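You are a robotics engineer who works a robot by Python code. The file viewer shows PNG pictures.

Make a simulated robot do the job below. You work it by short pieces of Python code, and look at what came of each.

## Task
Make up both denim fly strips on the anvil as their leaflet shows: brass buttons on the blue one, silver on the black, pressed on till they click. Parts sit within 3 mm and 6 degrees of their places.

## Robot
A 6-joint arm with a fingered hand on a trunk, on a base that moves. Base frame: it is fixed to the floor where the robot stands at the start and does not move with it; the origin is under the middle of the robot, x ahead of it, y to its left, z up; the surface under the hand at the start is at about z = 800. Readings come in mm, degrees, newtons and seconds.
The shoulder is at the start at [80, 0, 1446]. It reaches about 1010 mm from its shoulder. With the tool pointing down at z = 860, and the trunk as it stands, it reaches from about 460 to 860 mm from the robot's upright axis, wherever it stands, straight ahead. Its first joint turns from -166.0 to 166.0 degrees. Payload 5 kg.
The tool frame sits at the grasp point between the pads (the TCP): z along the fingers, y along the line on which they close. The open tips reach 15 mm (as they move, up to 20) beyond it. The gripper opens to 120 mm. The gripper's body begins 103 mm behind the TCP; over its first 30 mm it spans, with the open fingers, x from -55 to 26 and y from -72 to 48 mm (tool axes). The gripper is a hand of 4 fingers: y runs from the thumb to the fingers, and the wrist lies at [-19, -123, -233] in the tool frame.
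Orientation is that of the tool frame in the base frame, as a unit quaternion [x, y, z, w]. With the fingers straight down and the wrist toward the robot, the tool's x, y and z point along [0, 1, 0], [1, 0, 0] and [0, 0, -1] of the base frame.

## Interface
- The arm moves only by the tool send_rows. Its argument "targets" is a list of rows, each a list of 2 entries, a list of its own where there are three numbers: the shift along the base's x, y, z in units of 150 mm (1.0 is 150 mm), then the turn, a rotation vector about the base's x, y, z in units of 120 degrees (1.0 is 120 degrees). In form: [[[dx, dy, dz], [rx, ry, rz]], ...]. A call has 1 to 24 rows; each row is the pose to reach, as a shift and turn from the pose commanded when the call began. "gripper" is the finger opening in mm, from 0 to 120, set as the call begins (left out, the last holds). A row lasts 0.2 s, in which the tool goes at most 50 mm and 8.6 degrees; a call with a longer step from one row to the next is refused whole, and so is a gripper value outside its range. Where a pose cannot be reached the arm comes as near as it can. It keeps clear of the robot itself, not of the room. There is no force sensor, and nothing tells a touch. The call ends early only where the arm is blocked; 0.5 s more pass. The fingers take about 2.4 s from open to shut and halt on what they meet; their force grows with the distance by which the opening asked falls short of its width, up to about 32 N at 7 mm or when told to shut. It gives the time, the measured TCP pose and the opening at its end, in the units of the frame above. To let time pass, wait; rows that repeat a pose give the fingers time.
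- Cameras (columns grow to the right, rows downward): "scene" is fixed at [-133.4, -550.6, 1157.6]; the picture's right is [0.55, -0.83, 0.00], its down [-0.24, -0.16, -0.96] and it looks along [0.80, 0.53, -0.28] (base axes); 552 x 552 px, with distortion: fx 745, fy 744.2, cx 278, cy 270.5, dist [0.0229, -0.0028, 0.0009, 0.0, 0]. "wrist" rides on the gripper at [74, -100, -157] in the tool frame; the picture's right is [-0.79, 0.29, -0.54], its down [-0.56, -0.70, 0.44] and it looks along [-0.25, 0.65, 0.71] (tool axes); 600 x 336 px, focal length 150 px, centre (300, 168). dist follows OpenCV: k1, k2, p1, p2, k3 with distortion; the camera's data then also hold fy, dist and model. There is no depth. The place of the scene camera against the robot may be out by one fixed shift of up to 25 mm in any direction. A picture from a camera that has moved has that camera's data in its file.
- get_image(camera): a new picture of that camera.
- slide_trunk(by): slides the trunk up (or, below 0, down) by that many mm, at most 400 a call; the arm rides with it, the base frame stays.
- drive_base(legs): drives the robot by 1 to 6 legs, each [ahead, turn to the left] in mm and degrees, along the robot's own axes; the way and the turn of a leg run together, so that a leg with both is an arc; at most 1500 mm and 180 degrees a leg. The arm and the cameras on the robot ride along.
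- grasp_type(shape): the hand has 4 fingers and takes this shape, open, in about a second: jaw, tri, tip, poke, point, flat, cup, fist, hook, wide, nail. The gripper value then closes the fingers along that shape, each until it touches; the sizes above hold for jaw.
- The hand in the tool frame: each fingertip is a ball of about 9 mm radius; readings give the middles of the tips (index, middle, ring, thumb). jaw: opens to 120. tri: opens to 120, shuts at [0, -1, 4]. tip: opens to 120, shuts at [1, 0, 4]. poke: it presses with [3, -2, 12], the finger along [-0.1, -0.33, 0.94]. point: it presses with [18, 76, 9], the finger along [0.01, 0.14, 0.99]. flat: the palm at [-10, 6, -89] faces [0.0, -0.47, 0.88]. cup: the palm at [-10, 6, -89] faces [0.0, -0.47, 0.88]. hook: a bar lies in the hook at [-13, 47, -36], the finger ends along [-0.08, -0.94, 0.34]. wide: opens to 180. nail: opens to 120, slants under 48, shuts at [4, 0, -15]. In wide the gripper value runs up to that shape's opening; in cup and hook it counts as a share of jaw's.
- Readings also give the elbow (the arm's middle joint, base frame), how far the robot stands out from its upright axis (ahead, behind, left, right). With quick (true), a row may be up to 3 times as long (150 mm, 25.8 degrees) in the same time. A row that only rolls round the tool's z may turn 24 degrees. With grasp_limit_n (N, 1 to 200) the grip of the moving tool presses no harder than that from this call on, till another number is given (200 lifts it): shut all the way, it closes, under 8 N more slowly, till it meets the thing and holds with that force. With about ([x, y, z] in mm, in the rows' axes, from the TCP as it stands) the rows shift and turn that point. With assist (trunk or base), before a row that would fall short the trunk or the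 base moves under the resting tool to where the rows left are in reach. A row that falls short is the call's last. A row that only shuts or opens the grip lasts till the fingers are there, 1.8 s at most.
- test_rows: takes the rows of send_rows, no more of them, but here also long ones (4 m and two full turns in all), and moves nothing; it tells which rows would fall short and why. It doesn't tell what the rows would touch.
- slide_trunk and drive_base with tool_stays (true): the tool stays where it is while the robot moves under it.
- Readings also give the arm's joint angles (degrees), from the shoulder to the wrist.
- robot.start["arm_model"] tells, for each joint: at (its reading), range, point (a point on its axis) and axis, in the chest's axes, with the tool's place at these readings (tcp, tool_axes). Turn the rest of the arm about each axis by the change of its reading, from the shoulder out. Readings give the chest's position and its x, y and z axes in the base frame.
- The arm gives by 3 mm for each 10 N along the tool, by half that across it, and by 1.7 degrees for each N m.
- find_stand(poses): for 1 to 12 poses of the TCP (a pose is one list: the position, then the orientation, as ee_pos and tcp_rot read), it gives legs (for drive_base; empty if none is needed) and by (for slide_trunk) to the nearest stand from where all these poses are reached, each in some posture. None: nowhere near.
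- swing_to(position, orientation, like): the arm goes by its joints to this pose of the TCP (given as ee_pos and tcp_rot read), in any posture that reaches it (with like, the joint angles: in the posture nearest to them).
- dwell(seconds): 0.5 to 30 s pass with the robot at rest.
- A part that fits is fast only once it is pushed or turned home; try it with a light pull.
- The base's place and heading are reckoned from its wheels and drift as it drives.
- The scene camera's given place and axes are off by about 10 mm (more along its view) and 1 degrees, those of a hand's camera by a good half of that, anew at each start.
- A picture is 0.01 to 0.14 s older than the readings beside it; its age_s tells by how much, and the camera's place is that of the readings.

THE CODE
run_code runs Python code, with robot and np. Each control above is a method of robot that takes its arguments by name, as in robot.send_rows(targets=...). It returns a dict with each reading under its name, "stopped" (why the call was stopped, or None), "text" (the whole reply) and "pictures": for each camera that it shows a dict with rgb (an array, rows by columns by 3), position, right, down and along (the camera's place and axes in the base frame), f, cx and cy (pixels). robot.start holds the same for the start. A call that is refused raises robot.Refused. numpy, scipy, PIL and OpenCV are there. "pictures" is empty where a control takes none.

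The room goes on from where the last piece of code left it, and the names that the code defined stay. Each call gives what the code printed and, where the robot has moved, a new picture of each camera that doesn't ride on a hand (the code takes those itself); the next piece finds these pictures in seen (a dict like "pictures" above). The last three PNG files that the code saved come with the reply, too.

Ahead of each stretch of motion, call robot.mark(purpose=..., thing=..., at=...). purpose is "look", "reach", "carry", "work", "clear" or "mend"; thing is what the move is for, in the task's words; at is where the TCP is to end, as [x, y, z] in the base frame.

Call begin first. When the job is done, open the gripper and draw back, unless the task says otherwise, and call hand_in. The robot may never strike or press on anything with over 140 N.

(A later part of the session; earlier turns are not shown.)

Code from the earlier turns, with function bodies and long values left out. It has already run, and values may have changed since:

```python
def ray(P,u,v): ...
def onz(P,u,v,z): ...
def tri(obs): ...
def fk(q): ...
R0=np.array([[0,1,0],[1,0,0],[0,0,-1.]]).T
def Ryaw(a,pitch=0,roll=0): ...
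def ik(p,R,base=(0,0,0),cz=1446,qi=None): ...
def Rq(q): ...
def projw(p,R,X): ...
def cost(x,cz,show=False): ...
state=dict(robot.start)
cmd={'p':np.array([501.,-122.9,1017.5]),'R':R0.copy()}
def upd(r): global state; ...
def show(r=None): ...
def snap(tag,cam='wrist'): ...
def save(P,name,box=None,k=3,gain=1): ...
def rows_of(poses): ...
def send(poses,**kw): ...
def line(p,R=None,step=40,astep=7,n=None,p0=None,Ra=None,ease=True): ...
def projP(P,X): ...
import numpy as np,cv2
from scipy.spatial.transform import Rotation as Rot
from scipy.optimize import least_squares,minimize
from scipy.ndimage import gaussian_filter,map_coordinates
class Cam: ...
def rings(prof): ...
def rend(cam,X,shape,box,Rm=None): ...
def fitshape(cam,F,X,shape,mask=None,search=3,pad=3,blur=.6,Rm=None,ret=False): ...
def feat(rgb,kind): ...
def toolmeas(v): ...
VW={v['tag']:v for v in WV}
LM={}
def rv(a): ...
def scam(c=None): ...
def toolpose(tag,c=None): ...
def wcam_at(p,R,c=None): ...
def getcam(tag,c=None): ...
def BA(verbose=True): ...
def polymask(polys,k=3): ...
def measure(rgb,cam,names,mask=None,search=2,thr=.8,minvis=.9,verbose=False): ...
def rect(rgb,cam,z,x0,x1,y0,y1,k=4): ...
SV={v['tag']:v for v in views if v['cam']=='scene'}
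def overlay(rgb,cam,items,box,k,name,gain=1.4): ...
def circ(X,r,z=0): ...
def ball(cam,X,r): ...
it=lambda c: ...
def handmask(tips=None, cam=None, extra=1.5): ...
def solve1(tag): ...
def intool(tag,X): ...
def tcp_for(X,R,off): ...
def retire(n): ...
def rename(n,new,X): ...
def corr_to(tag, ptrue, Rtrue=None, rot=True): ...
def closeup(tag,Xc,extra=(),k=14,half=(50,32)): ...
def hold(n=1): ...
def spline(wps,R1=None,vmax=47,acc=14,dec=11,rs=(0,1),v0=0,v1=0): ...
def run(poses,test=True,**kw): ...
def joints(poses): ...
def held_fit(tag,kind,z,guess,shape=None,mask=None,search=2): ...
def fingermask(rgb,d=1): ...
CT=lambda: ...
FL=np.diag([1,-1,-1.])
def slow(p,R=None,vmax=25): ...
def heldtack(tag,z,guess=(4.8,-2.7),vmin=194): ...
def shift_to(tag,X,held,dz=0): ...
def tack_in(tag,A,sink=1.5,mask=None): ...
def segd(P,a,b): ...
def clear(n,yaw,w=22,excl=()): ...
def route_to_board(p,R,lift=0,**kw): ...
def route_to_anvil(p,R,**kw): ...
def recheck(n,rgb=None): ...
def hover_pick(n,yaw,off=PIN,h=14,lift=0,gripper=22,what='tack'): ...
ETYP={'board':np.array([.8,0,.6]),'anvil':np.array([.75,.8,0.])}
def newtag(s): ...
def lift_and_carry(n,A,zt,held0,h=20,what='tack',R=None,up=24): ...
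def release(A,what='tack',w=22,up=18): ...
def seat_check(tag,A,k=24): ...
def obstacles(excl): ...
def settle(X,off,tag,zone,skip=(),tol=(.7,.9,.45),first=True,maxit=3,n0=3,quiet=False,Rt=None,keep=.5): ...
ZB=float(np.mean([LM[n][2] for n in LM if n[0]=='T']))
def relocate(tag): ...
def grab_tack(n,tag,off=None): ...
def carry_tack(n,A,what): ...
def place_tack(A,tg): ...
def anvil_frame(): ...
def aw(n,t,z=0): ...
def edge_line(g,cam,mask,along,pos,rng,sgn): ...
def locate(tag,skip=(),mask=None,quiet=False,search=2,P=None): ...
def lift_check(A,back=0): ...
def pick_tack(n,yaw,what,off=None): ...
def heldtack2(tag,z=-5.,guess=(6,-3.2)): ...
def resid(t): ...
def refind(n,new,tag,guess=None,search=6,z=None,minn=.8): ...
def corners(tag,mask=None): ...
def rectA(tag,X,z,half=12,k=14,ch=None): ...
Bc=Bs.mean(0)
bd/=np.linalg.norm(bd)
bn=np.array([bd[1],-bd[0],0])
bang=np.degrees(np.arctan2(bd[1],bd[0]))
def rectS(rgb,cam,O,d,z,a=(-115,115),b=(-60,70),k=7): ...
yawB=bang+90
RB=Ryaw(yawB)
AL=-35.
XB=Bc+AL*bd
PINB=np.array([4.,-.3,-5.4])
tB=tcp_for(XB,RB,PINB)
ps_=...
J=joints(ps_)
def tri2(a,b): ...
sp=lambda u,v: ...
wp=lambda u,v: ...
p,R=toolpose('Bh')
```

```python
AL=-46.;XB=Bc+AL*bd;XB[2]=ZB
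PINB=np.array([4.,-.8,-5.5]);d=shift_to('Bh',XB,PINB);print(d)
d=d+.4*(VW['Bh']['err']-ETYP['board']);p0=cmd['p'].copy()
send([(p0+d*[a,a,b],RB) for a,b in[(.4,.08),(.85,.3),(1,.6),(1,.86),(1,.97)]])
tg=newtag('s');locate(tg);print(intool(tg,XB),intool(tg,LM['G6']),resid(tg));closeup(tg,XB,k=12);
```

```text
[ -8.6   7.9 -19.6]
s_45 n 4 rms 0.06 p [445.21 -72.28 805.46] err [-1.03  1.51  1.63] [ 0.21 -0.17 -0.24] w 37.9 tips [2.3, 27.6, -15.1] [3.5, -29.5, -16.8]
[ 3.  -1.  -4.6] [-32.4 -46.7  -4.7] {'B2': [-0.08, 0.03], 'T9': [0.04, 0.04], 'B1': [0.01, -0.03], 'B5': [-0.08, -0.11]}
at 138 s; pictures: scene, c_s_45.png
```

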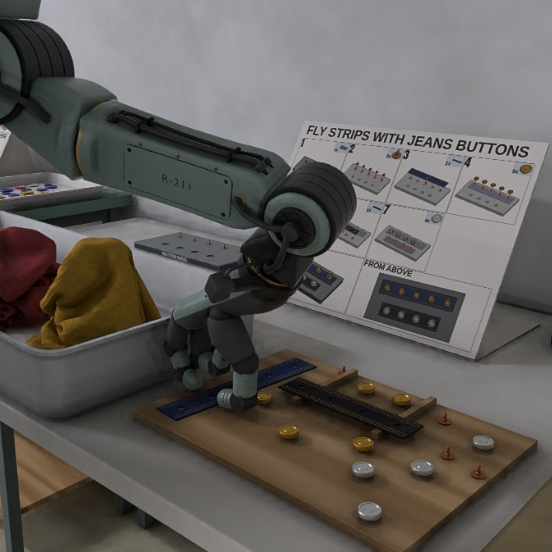

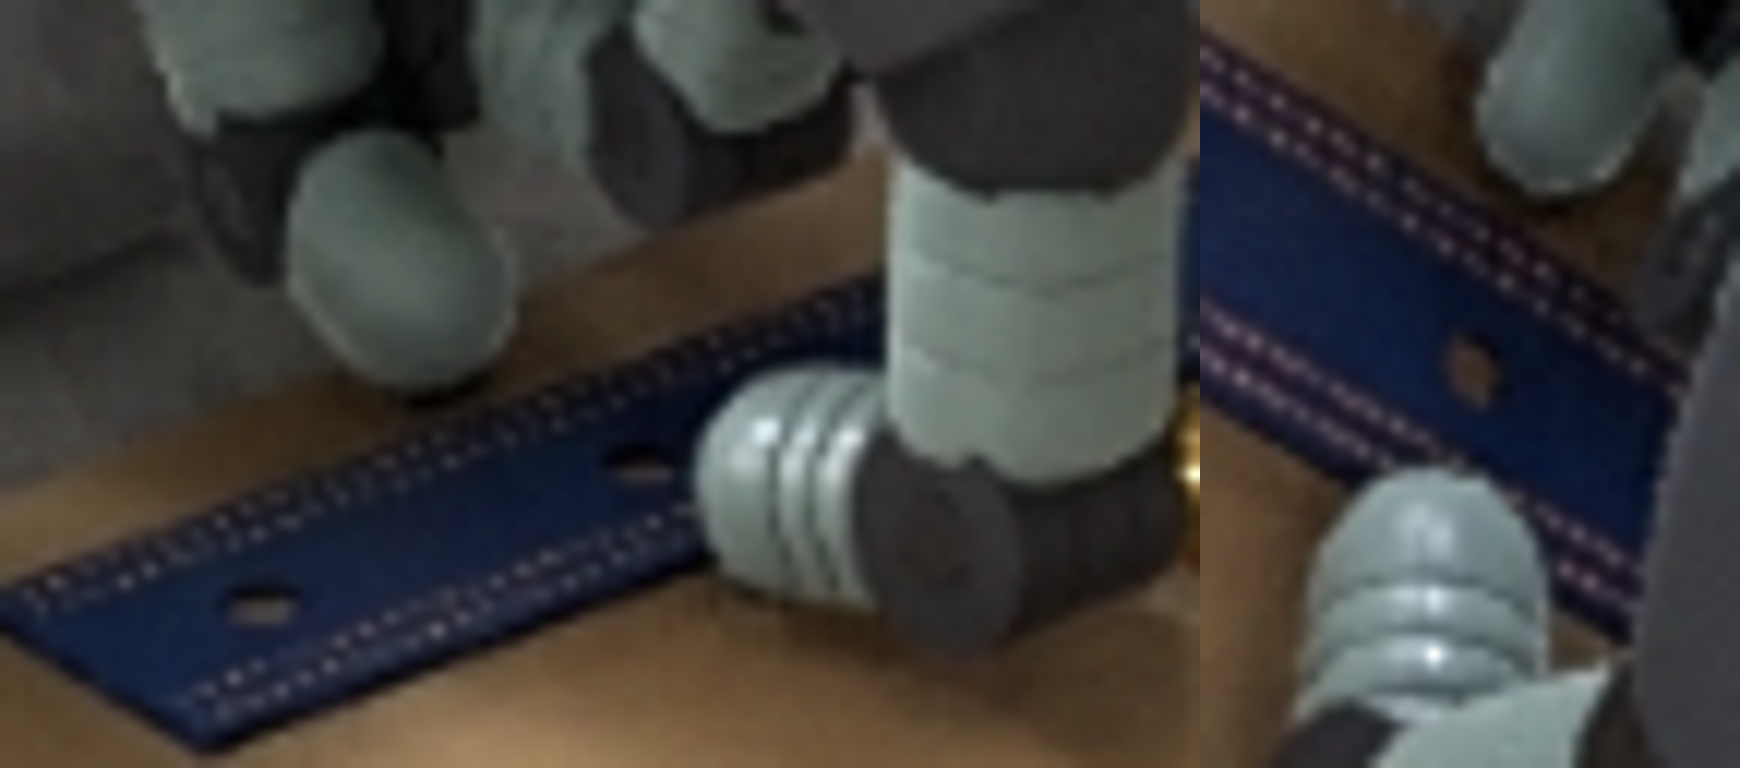

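```python
send(line(cmd['p']+[0,0,-1.5],n=1,ease=False));tg=newtag('s');locate(tg);print(intool(tg,XB))
send(hold(2),gripper=0,grasp_limit_n=7);tg=newtag('g');locate(tg,skip=['B1','B2','B3','B4','B5']);closeup(tg,XB,k=12);save(VW[tg],'w.png',(200,130,420,330),7,1.6)
```

```text
s_46 n 4 rms 0.05 p [445.36 -72.01 804.98] err [-0.88  1.78  2.65] [ 0.27 -0.18 -0.26] w 37.9 tips [2.3, 27.6, -15.1] [3.5, -29.5, -16.8]
[ 3.1 -1.3 -5.1]
g_47 n 1 rms 0.01 p [446.43 -72.12 804.95] err [0.19 1.67 2.63] [ 0.18 -0.13 -0.22] w 29.8 tips [3.6, 24.3, -15.1] [3.0, -26.3, -16.2]
at 140 s; pictures: scene, c_g_47.png, w.png
```

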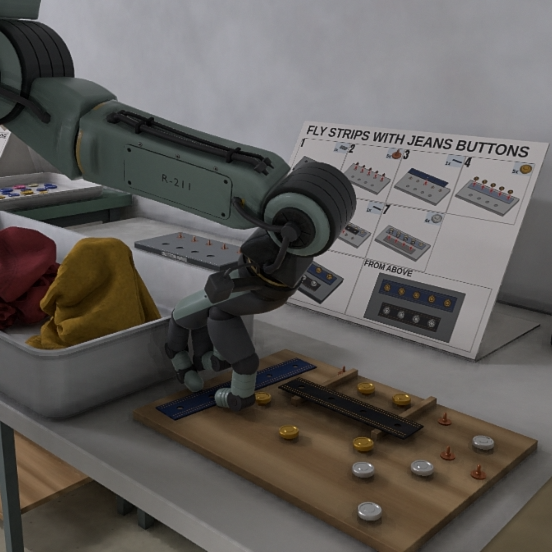

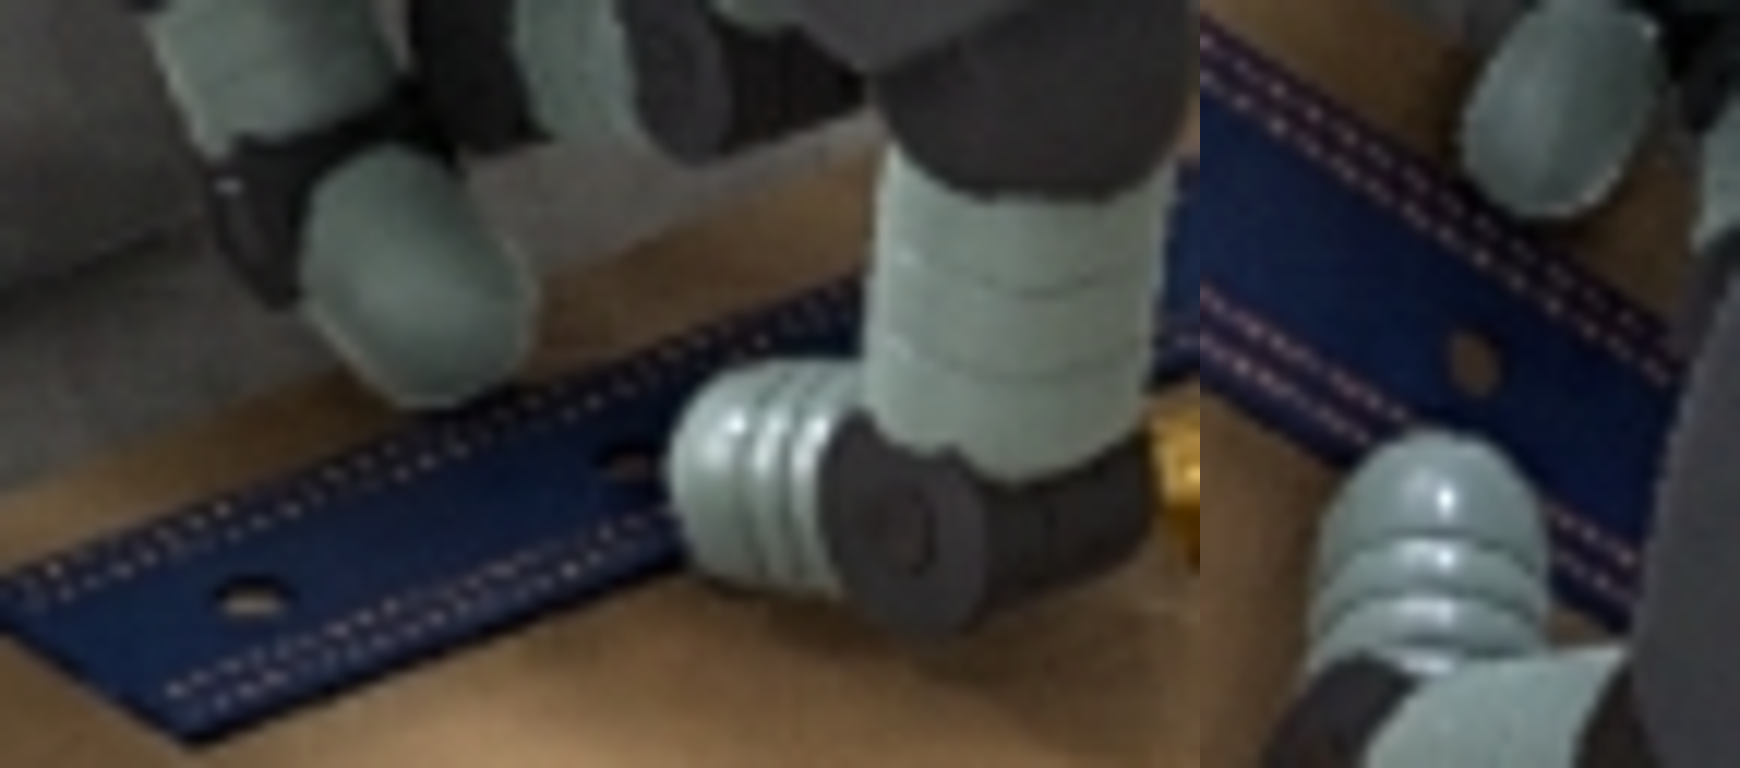

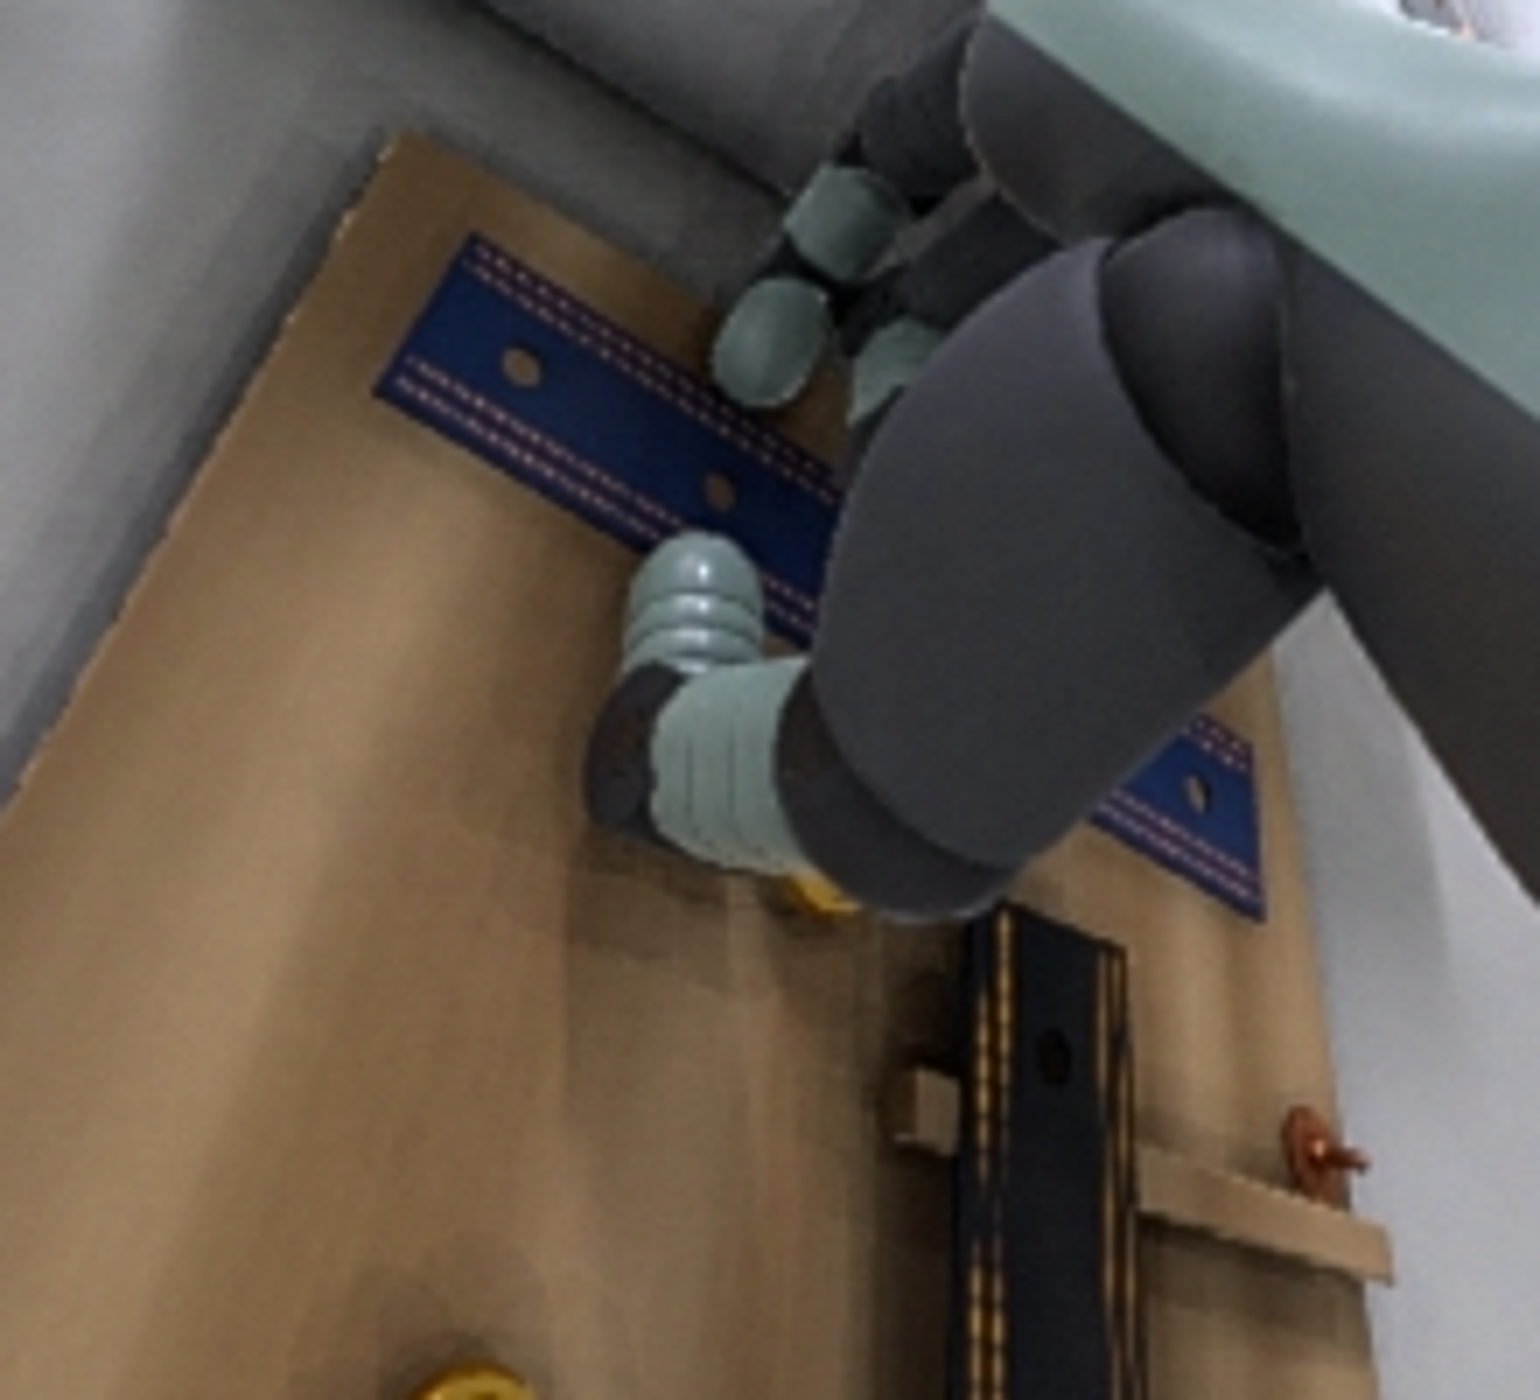

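```python
for i in range(1,6): retire('B%d'%i)
robot.mark(purpose='carry',thing='blue denim strip onto its tacks',at=(aw(0,46)+[0,0,-5]).tolist())
send([(cmd['p']+[0,0,h],RB) for h in(3,8,14,20)]);show()
tg=newtag('l');locate(tg);SV[tg]=snap(tg,'scene');save(SV[tg],'a.png',(130,300,330,430),8,1.5);save(VW[tg],'w.png',(200,130,420,330),7,1.6)
```

```text
t 141.5 p [445.4, -73.8, 823.8] rv [-0.1 -0.3 76.6] w 28.8 q [63.7, 1.4, 0.0, 79.3, 16.9, -114.0, -151.9] elb [365.3, 123.3, 1151.5] cz [276.6, 189.5, 1554.9] base [279.4, 191.6, -13.9] stop None
l_48 n 1 rms 0.02 p [445.27 -72.49 823.49] err [-0.96  1.3   1.16] [ 0.15 -0.24 -0.22] w 28.8 tips [4.0, 24.2, -13.8] [3.0, -26.3, -16.2]
at 142 s; pictures: scene, a.png, w.png
```

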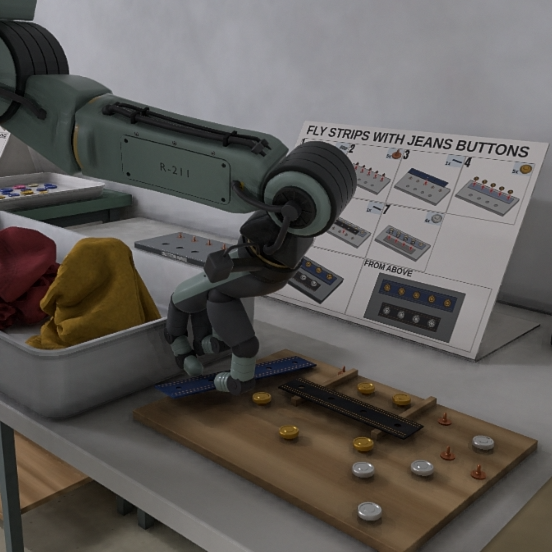

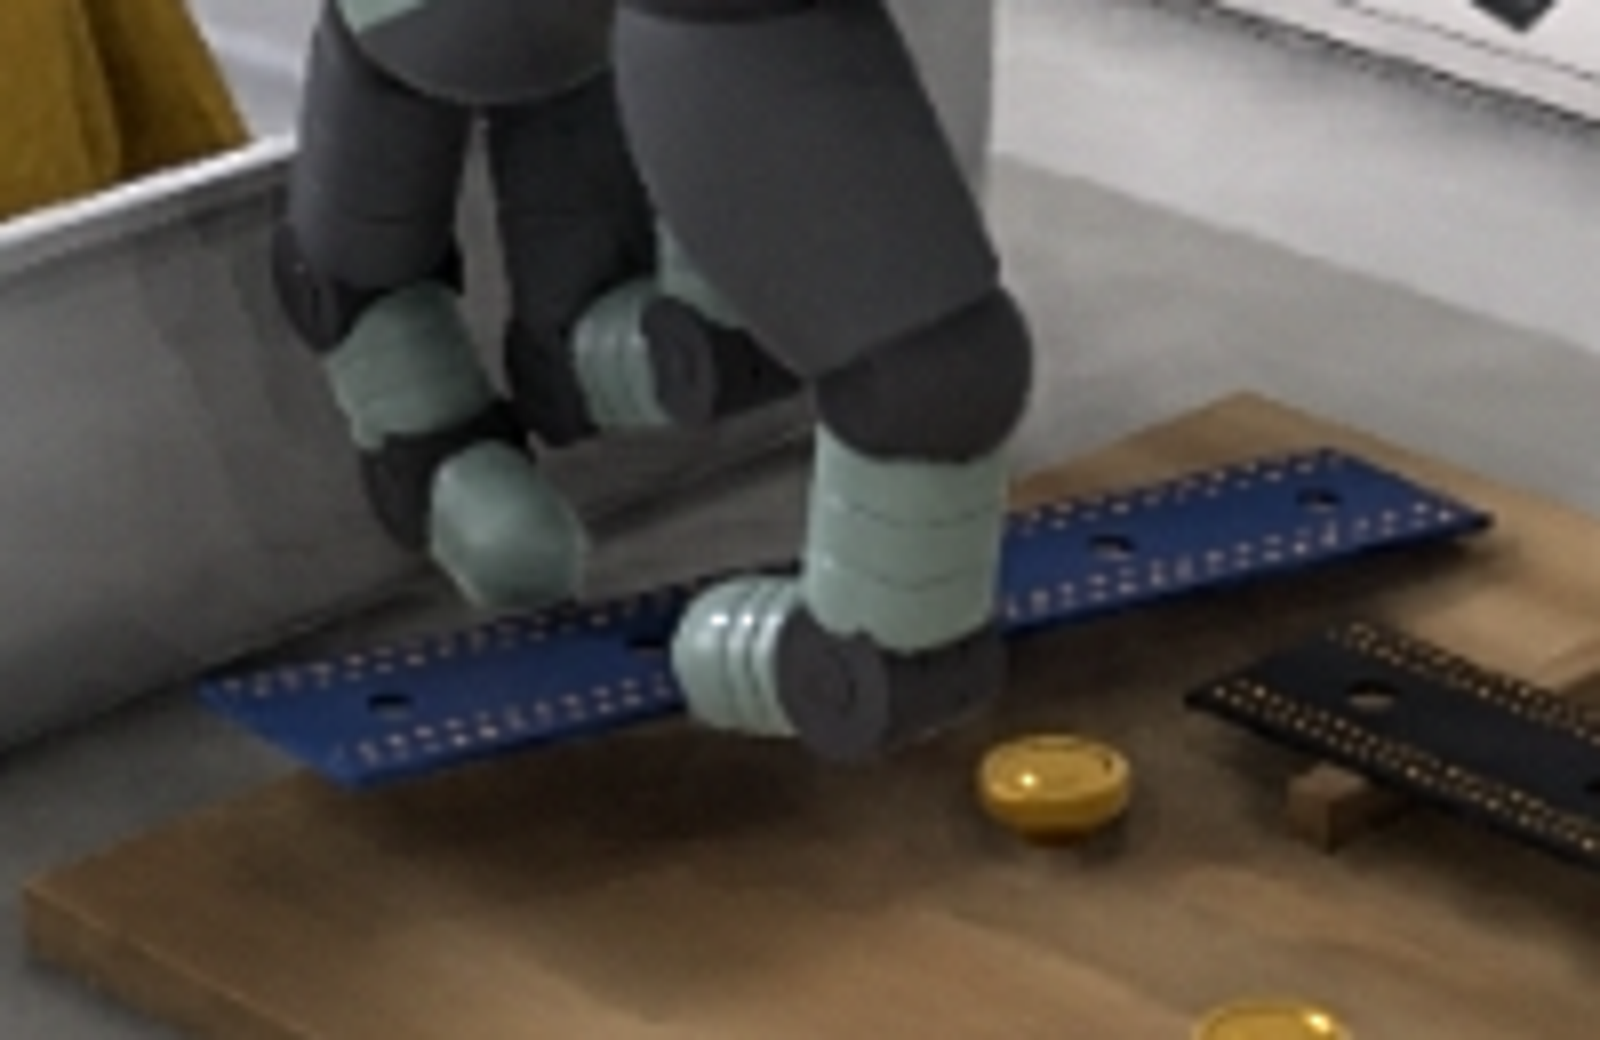

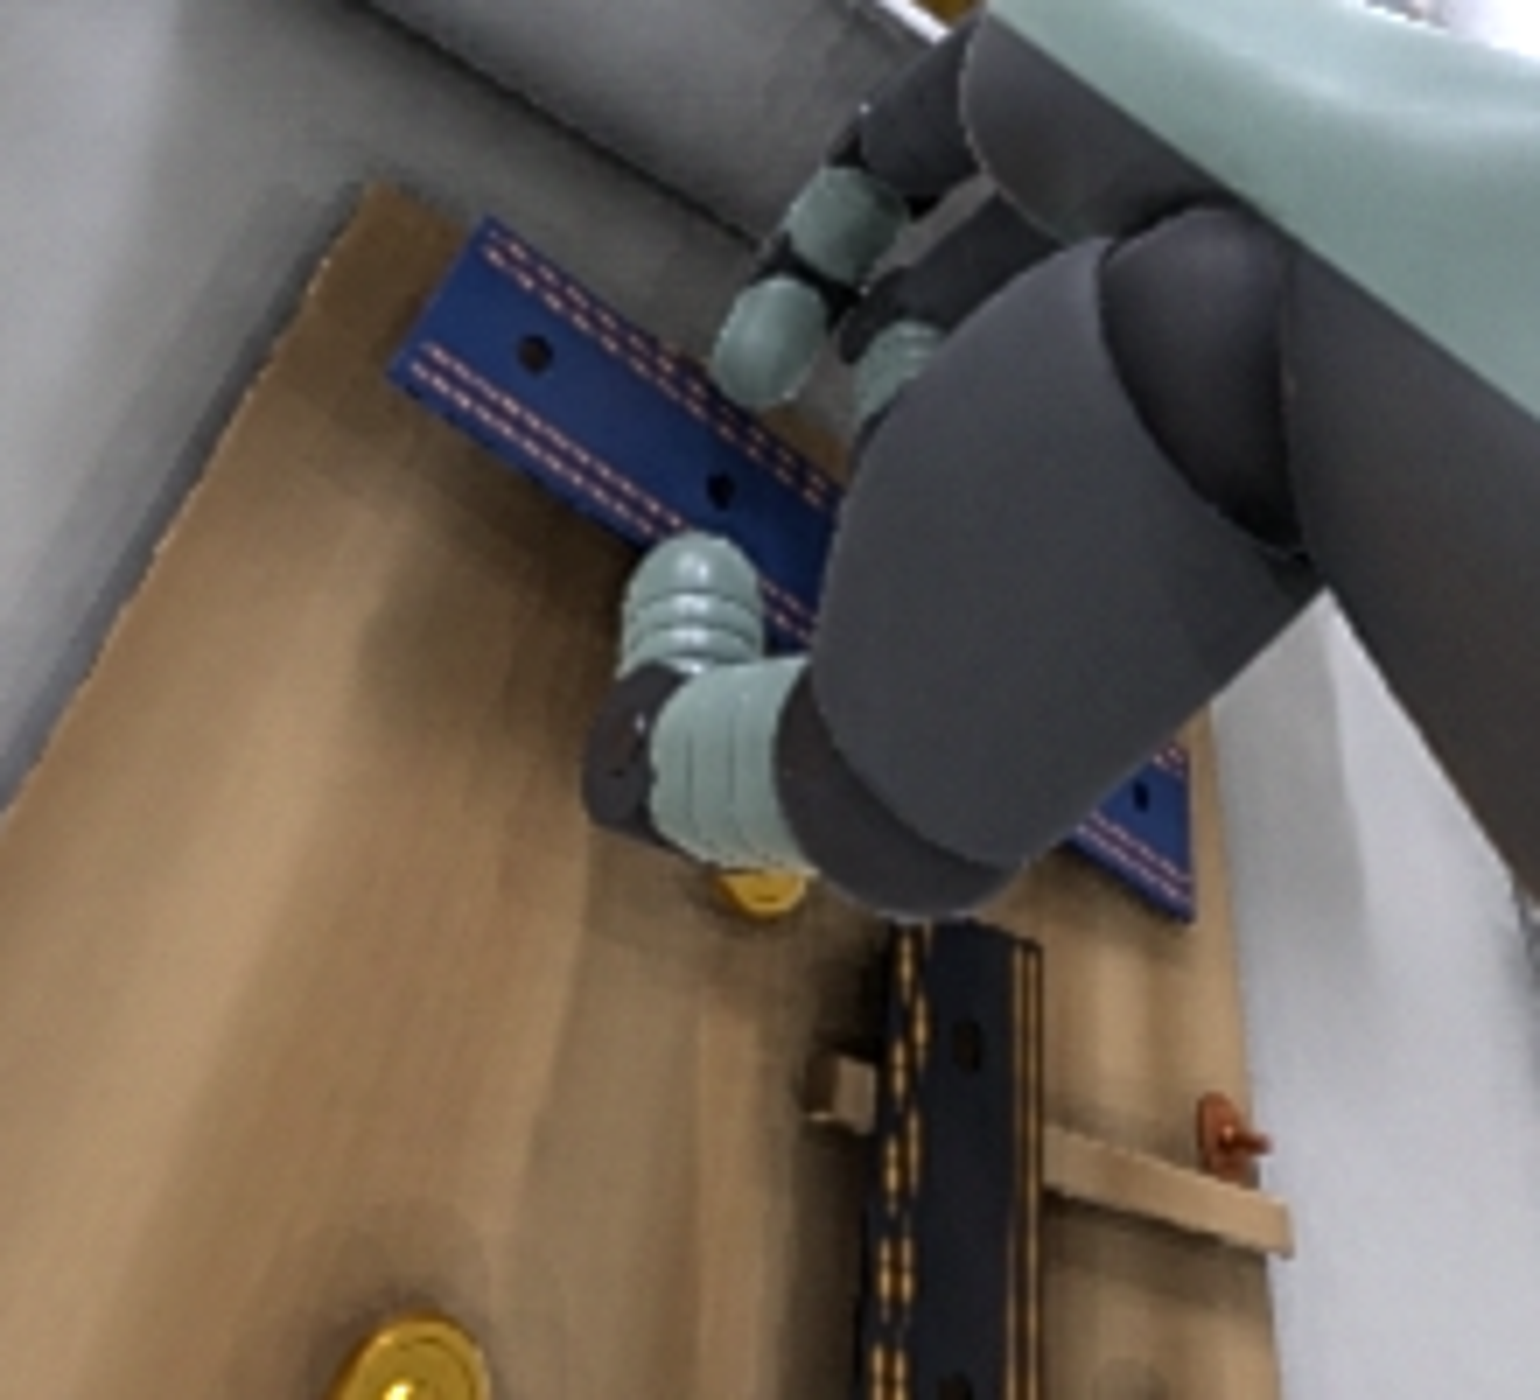

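```python
mv=-46*bd+6*bn
robot.mark(purpose='mend',thing='blue denim strip, drooping in the pinch',at=(cmd['p']+mv+[0,0,-18]).tolist())
p0=cmd['p'].copy()
ps_=[(p0-46*bd*a+6*bn*b+[0,0,-18*c],RB) for a,b,c in[(.05,.4,.1),(.22,.9,.3),(.5,1,.5),(.78,1,.7),(.95,1,.9),(1,1,1)]]
run(ps_);show()
send(hold(),gripper=39)
tg=newtag('o');locate(tg);SV[tg]=snap(tg,'scene');save(SV[tg],'a.png',(100,310,300,440),8,1.5);save(VW[tg],'w.png',gain=1.5)
```

```text
t 143.0 p [399.3, -66.6, 804.4] rv [-0.1 -0.3 76.4] w 28.8 q [70.7, 0.3, 0.0, 77.3, 12.5, -112.8, -159.9] elb [357.8, 129.9, 1151.7] cz [276.6, 189.6, 1554.9] base [279.5, 191.6, -13.9] stop None
o_49 n 1 rms 0.02 p [399.45 -66.97 805.37] err [-0.63  2.09  1.04] [ 0.15 -0.17 -0.22] w 38.4 tips [3.2, 28.8, -14.6] [3.4, -29.2, -16.8]
at 144 s; pictures: scene, a.png, w.png
```

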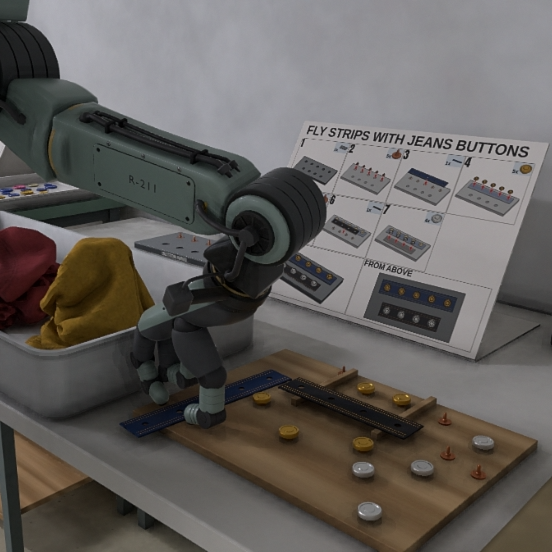

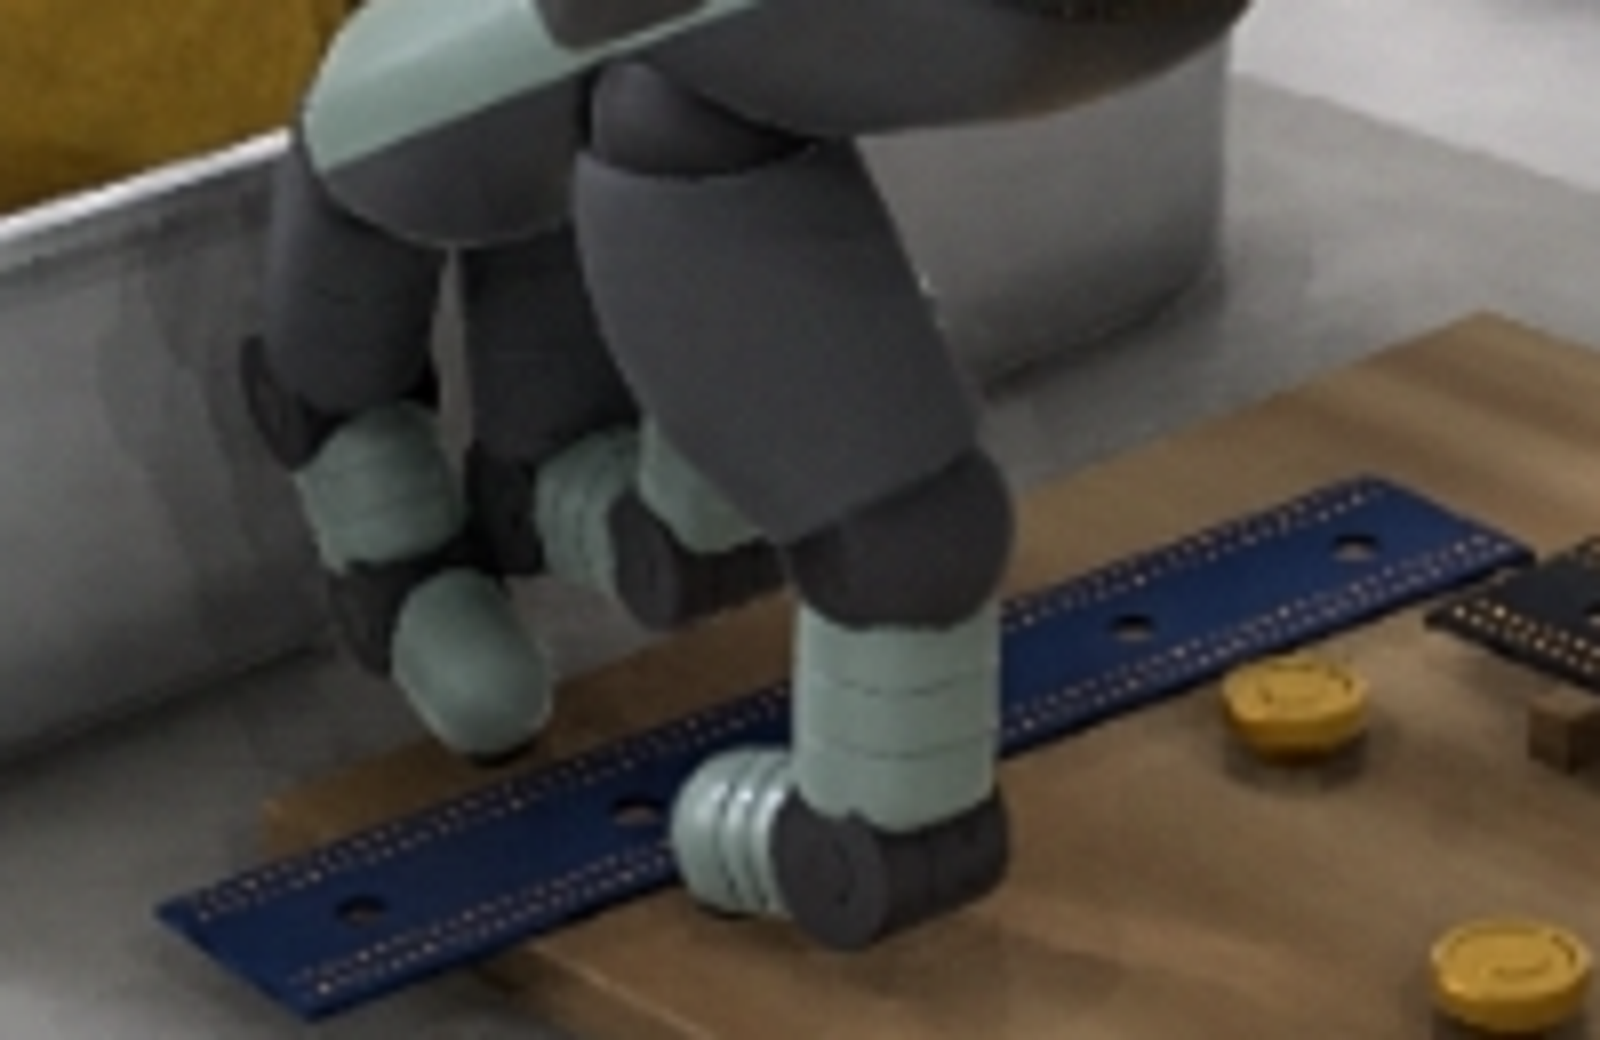

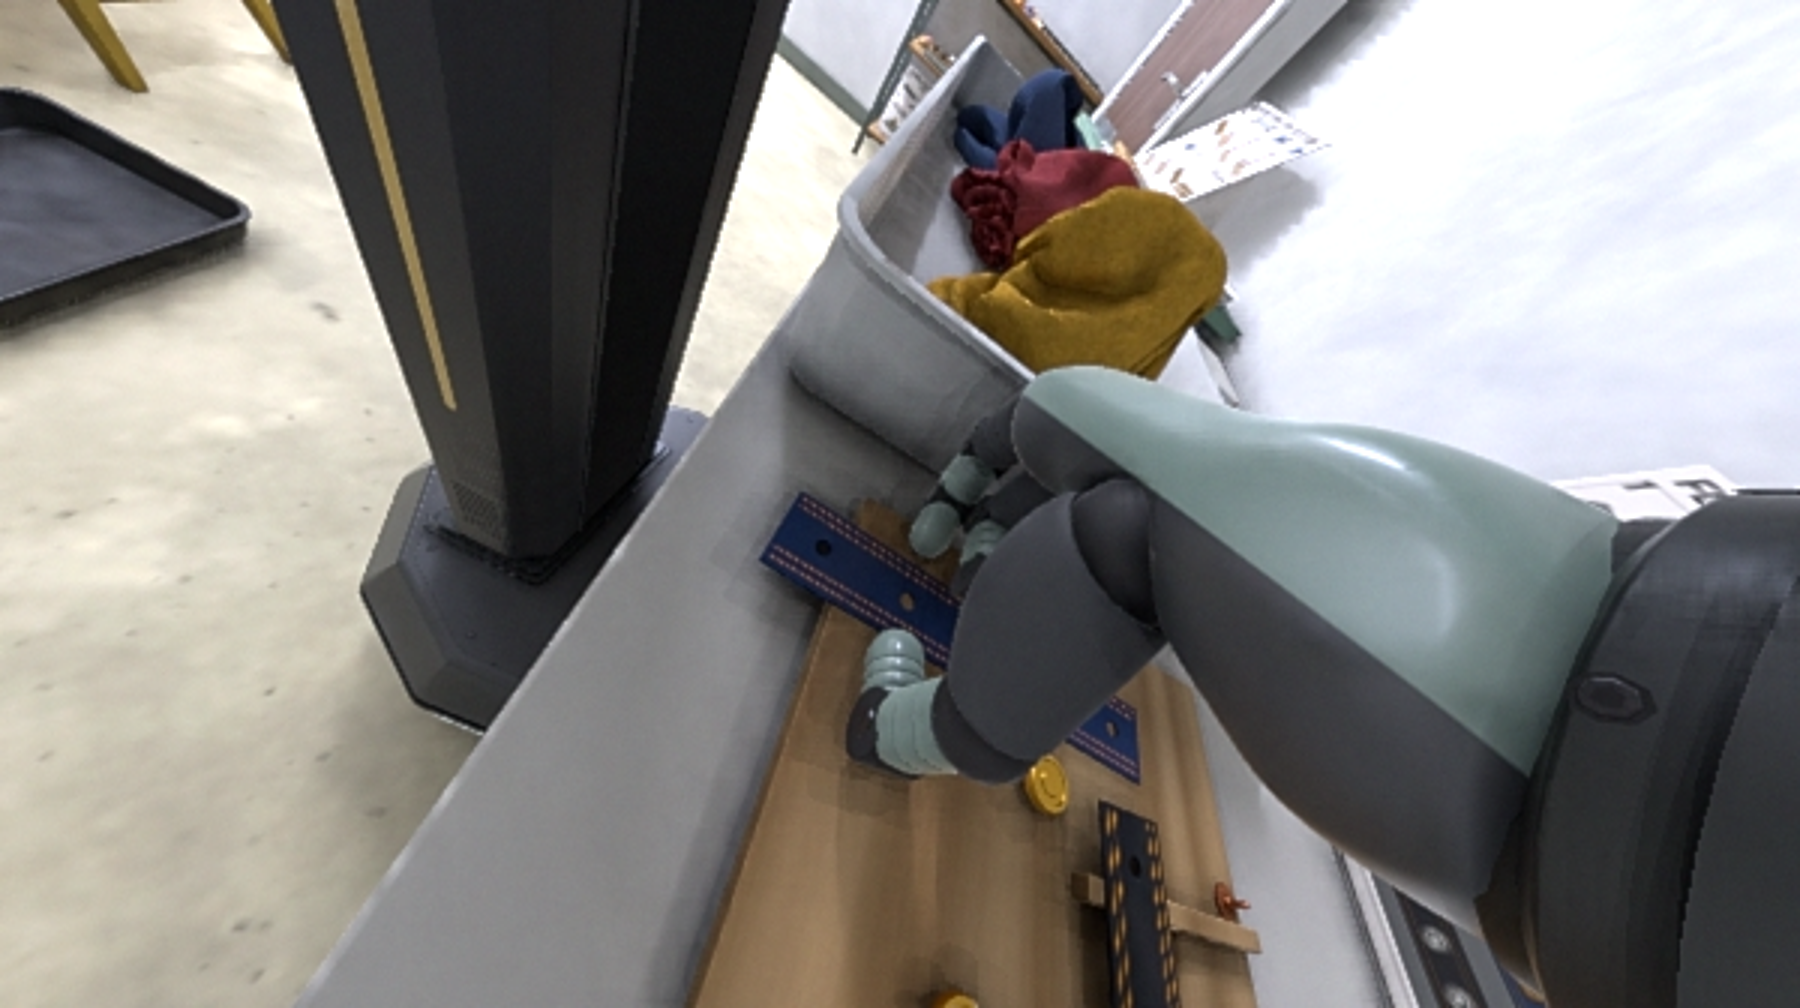

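```python
from scipy.special import erf
def strip_basis(cam,uv,O,Rm,L,holes,th=2.,blur=.62):
    # O: middle of the top face, Rm columns: along, across, up
    def ab(u,dz):
        X=cam.onplane(u,O+Rm[:,2]*dz,Rm[:,2]);return (X-O)@Rm[:,:2]
    q=ab(uv,0);Ju=ab(uv+[1,0],0)-q;Jv=ab(uv+[0,1],0)-q;q2=ab(uv,-th)
    sa=np.hypot(Ju[:,0],Jv[:,0])*blur*1.414;sb=np.hypot(Ju[:,1],Jv[:,1])*blur*1.414
    st=lambda d,s:.5+.5*erf(d/s)
    def rectm(q): return st(L/2-np.abs(q[:,0]),sa)*st(18-np.abs(q[:,1]),sb)
    def holem(q):
        h=np.zeros(len(q))
        for a in holes:
            d=q-[a,0];r=np.linalg.norm(d,axis=1)+1e-6;s=np.hypot((d*Ju).sum(1),(d*Jv).sum(1))/r*blur*1.414+1e-3;h+=st(3.5-r,s)
        return h
    A=np.maximum(rectm(q),rectm(q2));H=np.minimum(holem(q),holem(q2))
    S_=sum(np.exp(-((np.abs(q[:,1])-b)/sb)**2)/sb for b in(11.1,15))*st(L/2-2-np.abs(q[:,0]),sa)
    return np.c_[A,H,S_,np.ones(len(q))],q
def sfeat(rgb,kind):
    g=rgb.astype(float)
    if kind=='blue': return np.clip((g[...,2]-g[...,0])/(g.sum(2)+40),.06,.3)*4
    return np.clip(g[...,2]/np.median(g[170:230,200:280,2]),0,.8)
def fit_strip(obs_,O,Rm,kind='blue',sig=(3,3,1,1.5,3,3),verbose=True,iters=2):
    L,holes=(206,[-84,-42,0,42,84]) if kind=='blue' else (164,[-63,-21,21,63])
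    x=np.zeros(6);pose=lambda x:(O+Rm@x[:3],Rm@rv(x[3:]))
    for it in range(iters):
        D=[]
        for cam,F,m in obs_:
            vv,uu=np.nonzero(m if m is not None else np.ones(F.shape,bool));uv=np.c_[uu,vv].astype(float);O_,R_=pose(x)
            ok=(cam.ray(uv)@R_[:,2])*((O_-cam.C)@R_[:,2])>0;uv=uv[ok];q=(cam.onplane(uv,O_,R_[:,2])-O_)@R_[:,:2]
            k=(np.abs(q[:,0])<L/2+6)&(np.abs(q[:,1])<24);uv=uv[k];D.append((cam,uv,F[uv[:,1].astype(int),uv[:,0].astype(int)]))
        def res(x):
            r=[]
            for cam,uv,f in D:
                Bm,_=strip_basis(cam,uv,*pose(x),L,holes,blur=1.2 if it==0 else .65);c=np.linalg.lstsq(Bm,f,rcond=None)[0];r.append((Bm@c-f)/.25)
            return np.r_[np.concatenate(r),x/np.array(sig)]
        s=least_squares(res,x,diff_step=None,x_scale=1,loss='soft_l1');x=s.x
    if verbose: print('strip fit d',x.round(2).tolist(),'rms',round(float(np.sqrt((s.fun**2).mean())*.25),3),'sd',np.sqrt(np.diag(np.linalg.inv(s.jac.T@s.jac))).round(2).tolist())
    return pose(x)
def strip_items(O,Rm,kind='blue'):
    L,holes=(206,[-84,-42,0,42,84]) if kind=='blue' else (164,[-63,-21,21,63])
    it=[(O+np.array([[-L/2,-18,0],[L/2,-18,0],[L/2,18,0],[-L/2,18,0]])@Rm.T,(0,255,0))]
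    return it+[(O+(rings([(3.5,0)])+[a,0,0])@Rm.T,(0,255,0)) for a in holes]
# in the tool frame: along=+x, across=-y, up=-z
Ot,Rt=fit_strip([(CT(),sfeat(VW[tg]['rgb'],'blue'),handmask())],np.array([4-46.,-1,-7]),FL,sig=(3,3,.3,.2,.2,3))
print(Ot,Rot.from_matrix(Rt@FL.T).as_rotvec(degrees=True))
overlay(VW[tg]['rgb'],CT(),strip_items(Ot,Rt),(240,150,400,275),10,'a.png',1.6);
```

```text
strip fit d [-1.22, -1.83, -2.82, 3.06, -0.03, -0.04] rms 0.177 sd [0.17, 0.31, 0.47, 0.4, 0.18, 0.12]
[-43.2   0.8  -4.2] [3.1 0.  0. ]
at 144 s; pictures: a.png
```

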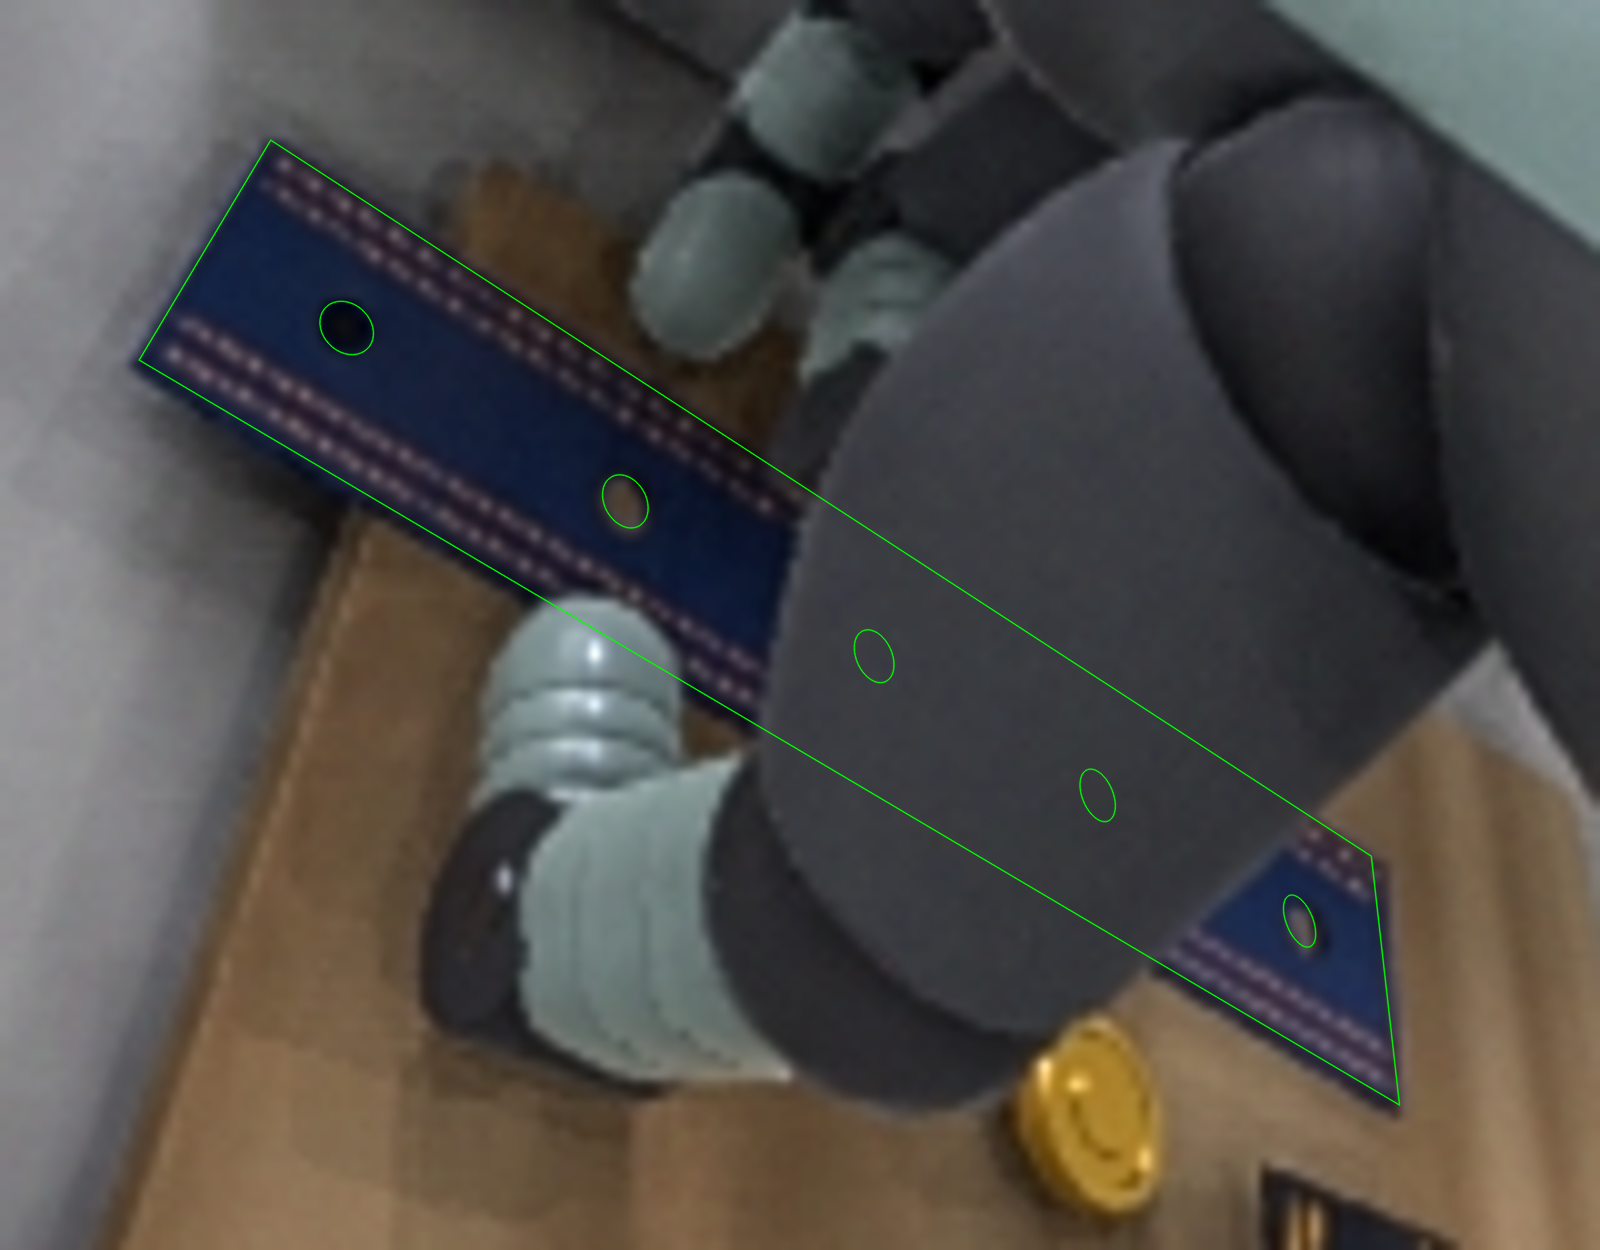

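```python
def strip_basis2(cam,uv,O,Rm,L,holes,th=2.,blur=.62):
    def ab(u,dz):
        X=cam.onplane(u,O+Rm[:,2]*dz,Rm[:,2]);return (X-O)@Rm[:,:2]
    q=ab(uv,0);Ju=ab(uv+[1,0],0)-q;Jv=ab(uv+[0,1],0)-q;q2=ab(uv,-th)
    sa=np.hypot(Ju[:,0],Jv[:,0])*blur*1.414;sb=np.hypot(Ju[:,1],Jv[:,1])*blur*1.414
    st=lambda d,s:.5+.5*erf(d/s)
    rectm=lambda q:st(L/2-np.abs(q[:,0]),sa)*st(18-np.abs(q[:,1]),sb)
    def holem(q,a):
        d=q-[a,0];r=np.linalg.norm(d,axis=1)+1e-6;s=np.hypot((d*Ju).sum(1),(d*Jv).sum(1))/r*blur*1.414+1e-3;return st(3.5-r,s)
    A=np.maximum(rectm(q),rectm(q2));cols=[]
    for a in holes:
        h1=holem(q,a);cols+=[h1,np.minimum(h1,holem(q2,a))]
    kn=np.linspace(-L/2,L/2,12);a_=np.clip(q[:,0],-L/2,L/2);hat=[np.maximum(0,1-np.abs(a_-k)/(kn[1]-kn[0])) for k in kn];side=np.clip(.5+q[:,1]/36,0,1)
    S_=sum(np.exp(-((np.abs(q[:,1])-b)/sb)**2)/sb for b in(11.1,15))*st(L/2-2-np.abs(q[:,0]),sa)
    for h in hat: cols+=[h*(1-A)*side,h*(1-A)*(1-side)]
    u=a_/L
    cols+=[A,A*u,A*u*u,S_,S_*u,S_*u*u]
    return np.array(cols).T
def fit_strip(obs_,O,Rm,kind='blue',sig=(3,3,1,1.5,3,3),verbose=True,iters=3,holesm=False):
    L,holes=(206,[-84,-42,0,42,84]) if kind=='blue' else (164,[-63,-21,21,63])
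    x=np.zeros(6);pose=lambda x:(O+Rm@x[:3],Rm@rv(x[3:]))
    for it in range(iters):
        D=[]
        for cam,rgb,m in obs_:
            F=rgb[...,0].astype(float);F=gaussian_filter(F,1.1) if it==0 else F
            vv,uu=np.nonzero(m if m is not None else np.ones(F.shape,bool));uv=np.c_[uu,vv].astype(float);O_,R_=pose(x)
            ok=(cam.ray(uv)@R_[:,2])*((O_-cam.C)@R_[:,2])>0;uv=uv[ok];q=(cam.onplane(uv,O_,R_[:,2])-O_)@R_[:,:2]
            mg=7 if it==0 else 4.5
            k=(np.abs(q[:,0])<L/2+mg)&(np.abs(q[:,1])<18+mg)
            if holesm: k&=np.min([np.hypot(q[:,0]-a,q[:,1]) for a in holes],0)>9
            uv=uv[k];D.append((cam,uv,F[uv[:,1].astype(int),uv[:,0].astype(int)]))
        def res(x):
            r=[]
            for cam,uv,f in D:
                Bm=strip_basis2(cam,uv,*pose(x),L,holes,blur=1.25 if it==0 else .6);c=np.linalg.solve(Bm.T@Bm+1e-3*np.eye(Bm.shape[1]),Bm.T@f);r.append((Bm@c-f)/15)
            return np.r_[np.concatenate(r),x/np.array(sig)]
        s=least_squares(lambda y:res(y-100),x+100,diff_step=2e-4,x_scale=1);x=s.x-100
    if verbose: print('strip fit d',x.round(2).tolist(),'rms',round(float(np.sqrt((s.fun**2).mean())*15),1),'sd',np.sqrt(np.diag(np.linalg.inv(s.jac.T@s.jac))).round(2).tolist())
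    return pose(x)
def tilt(Rt): return Rot.from_matrix(Rt@FL.T).as_rotvec(degrees=True).round(2).tolist()
for t,x0 in(('s_46',-43),('g_47',-43),('l_48',-43),(tg,-42)):
    Ot,Rt=fit_strip([(CT(),VW[t]['rgb'],handmask(VW[t]['st']['fingertips']))],np.array([x0,-1,-7. if t!='l_48' else -2]),FL@rv([0,0 if t!='l_48' else -6,0]),sig=(3,3,2,1,2,3));print(t,Ot,tilt(Rt))
print(intool('s_46',Bc+[0,0,.7]))
overlay(VW[tg]['rgb'],CT(),strip_items(Ot,Rt),(240,150,400,275),10,'a.png',1.6);
```

```text
strip fit d [0.42, 0.21, 0.42, 1.56, -0.28, 0.35] rms 5.5 sd [0.13, 0.24, 0.36, 0.35, 0.18, 0.11]
s_46 [-42.6  -1.2  -7.4] [1.56, 0.28, -0.35]
strip fit d [0.54, -0.47, 0.12, 1.43, -0.23, -0.31] rms 5.0 sd [0.14, 0.27, 0.4, 0.38, 0.21, 0.13]
g_47 [-42.5  -0.5  -7.1] [1.43, 0.23, 0.31]
strip fit d [0.82, -0.22, 0.55, 1.79, -0.53, -0.28] rms 6.4 sd [0.24, 0.33, 0.46, 0.4, 0.21, 0.14]
l_48 [-42.2  -0.8  -2.6] [1.81, 6.53, 0.18]
strip fit d [-0.65, -0.52, -0.8, 1.38, -0.26, -0.07] rms 4.9 sd [0.12, 0.25, 0.38, 0.36, 0.2, 0.12]
o_49 [-42.6  -0.5  -6.2] [1.38, 0.26, 0.07]
[-42.9  -1.1  -7. ]
at 144 s; pictures: a.png
```

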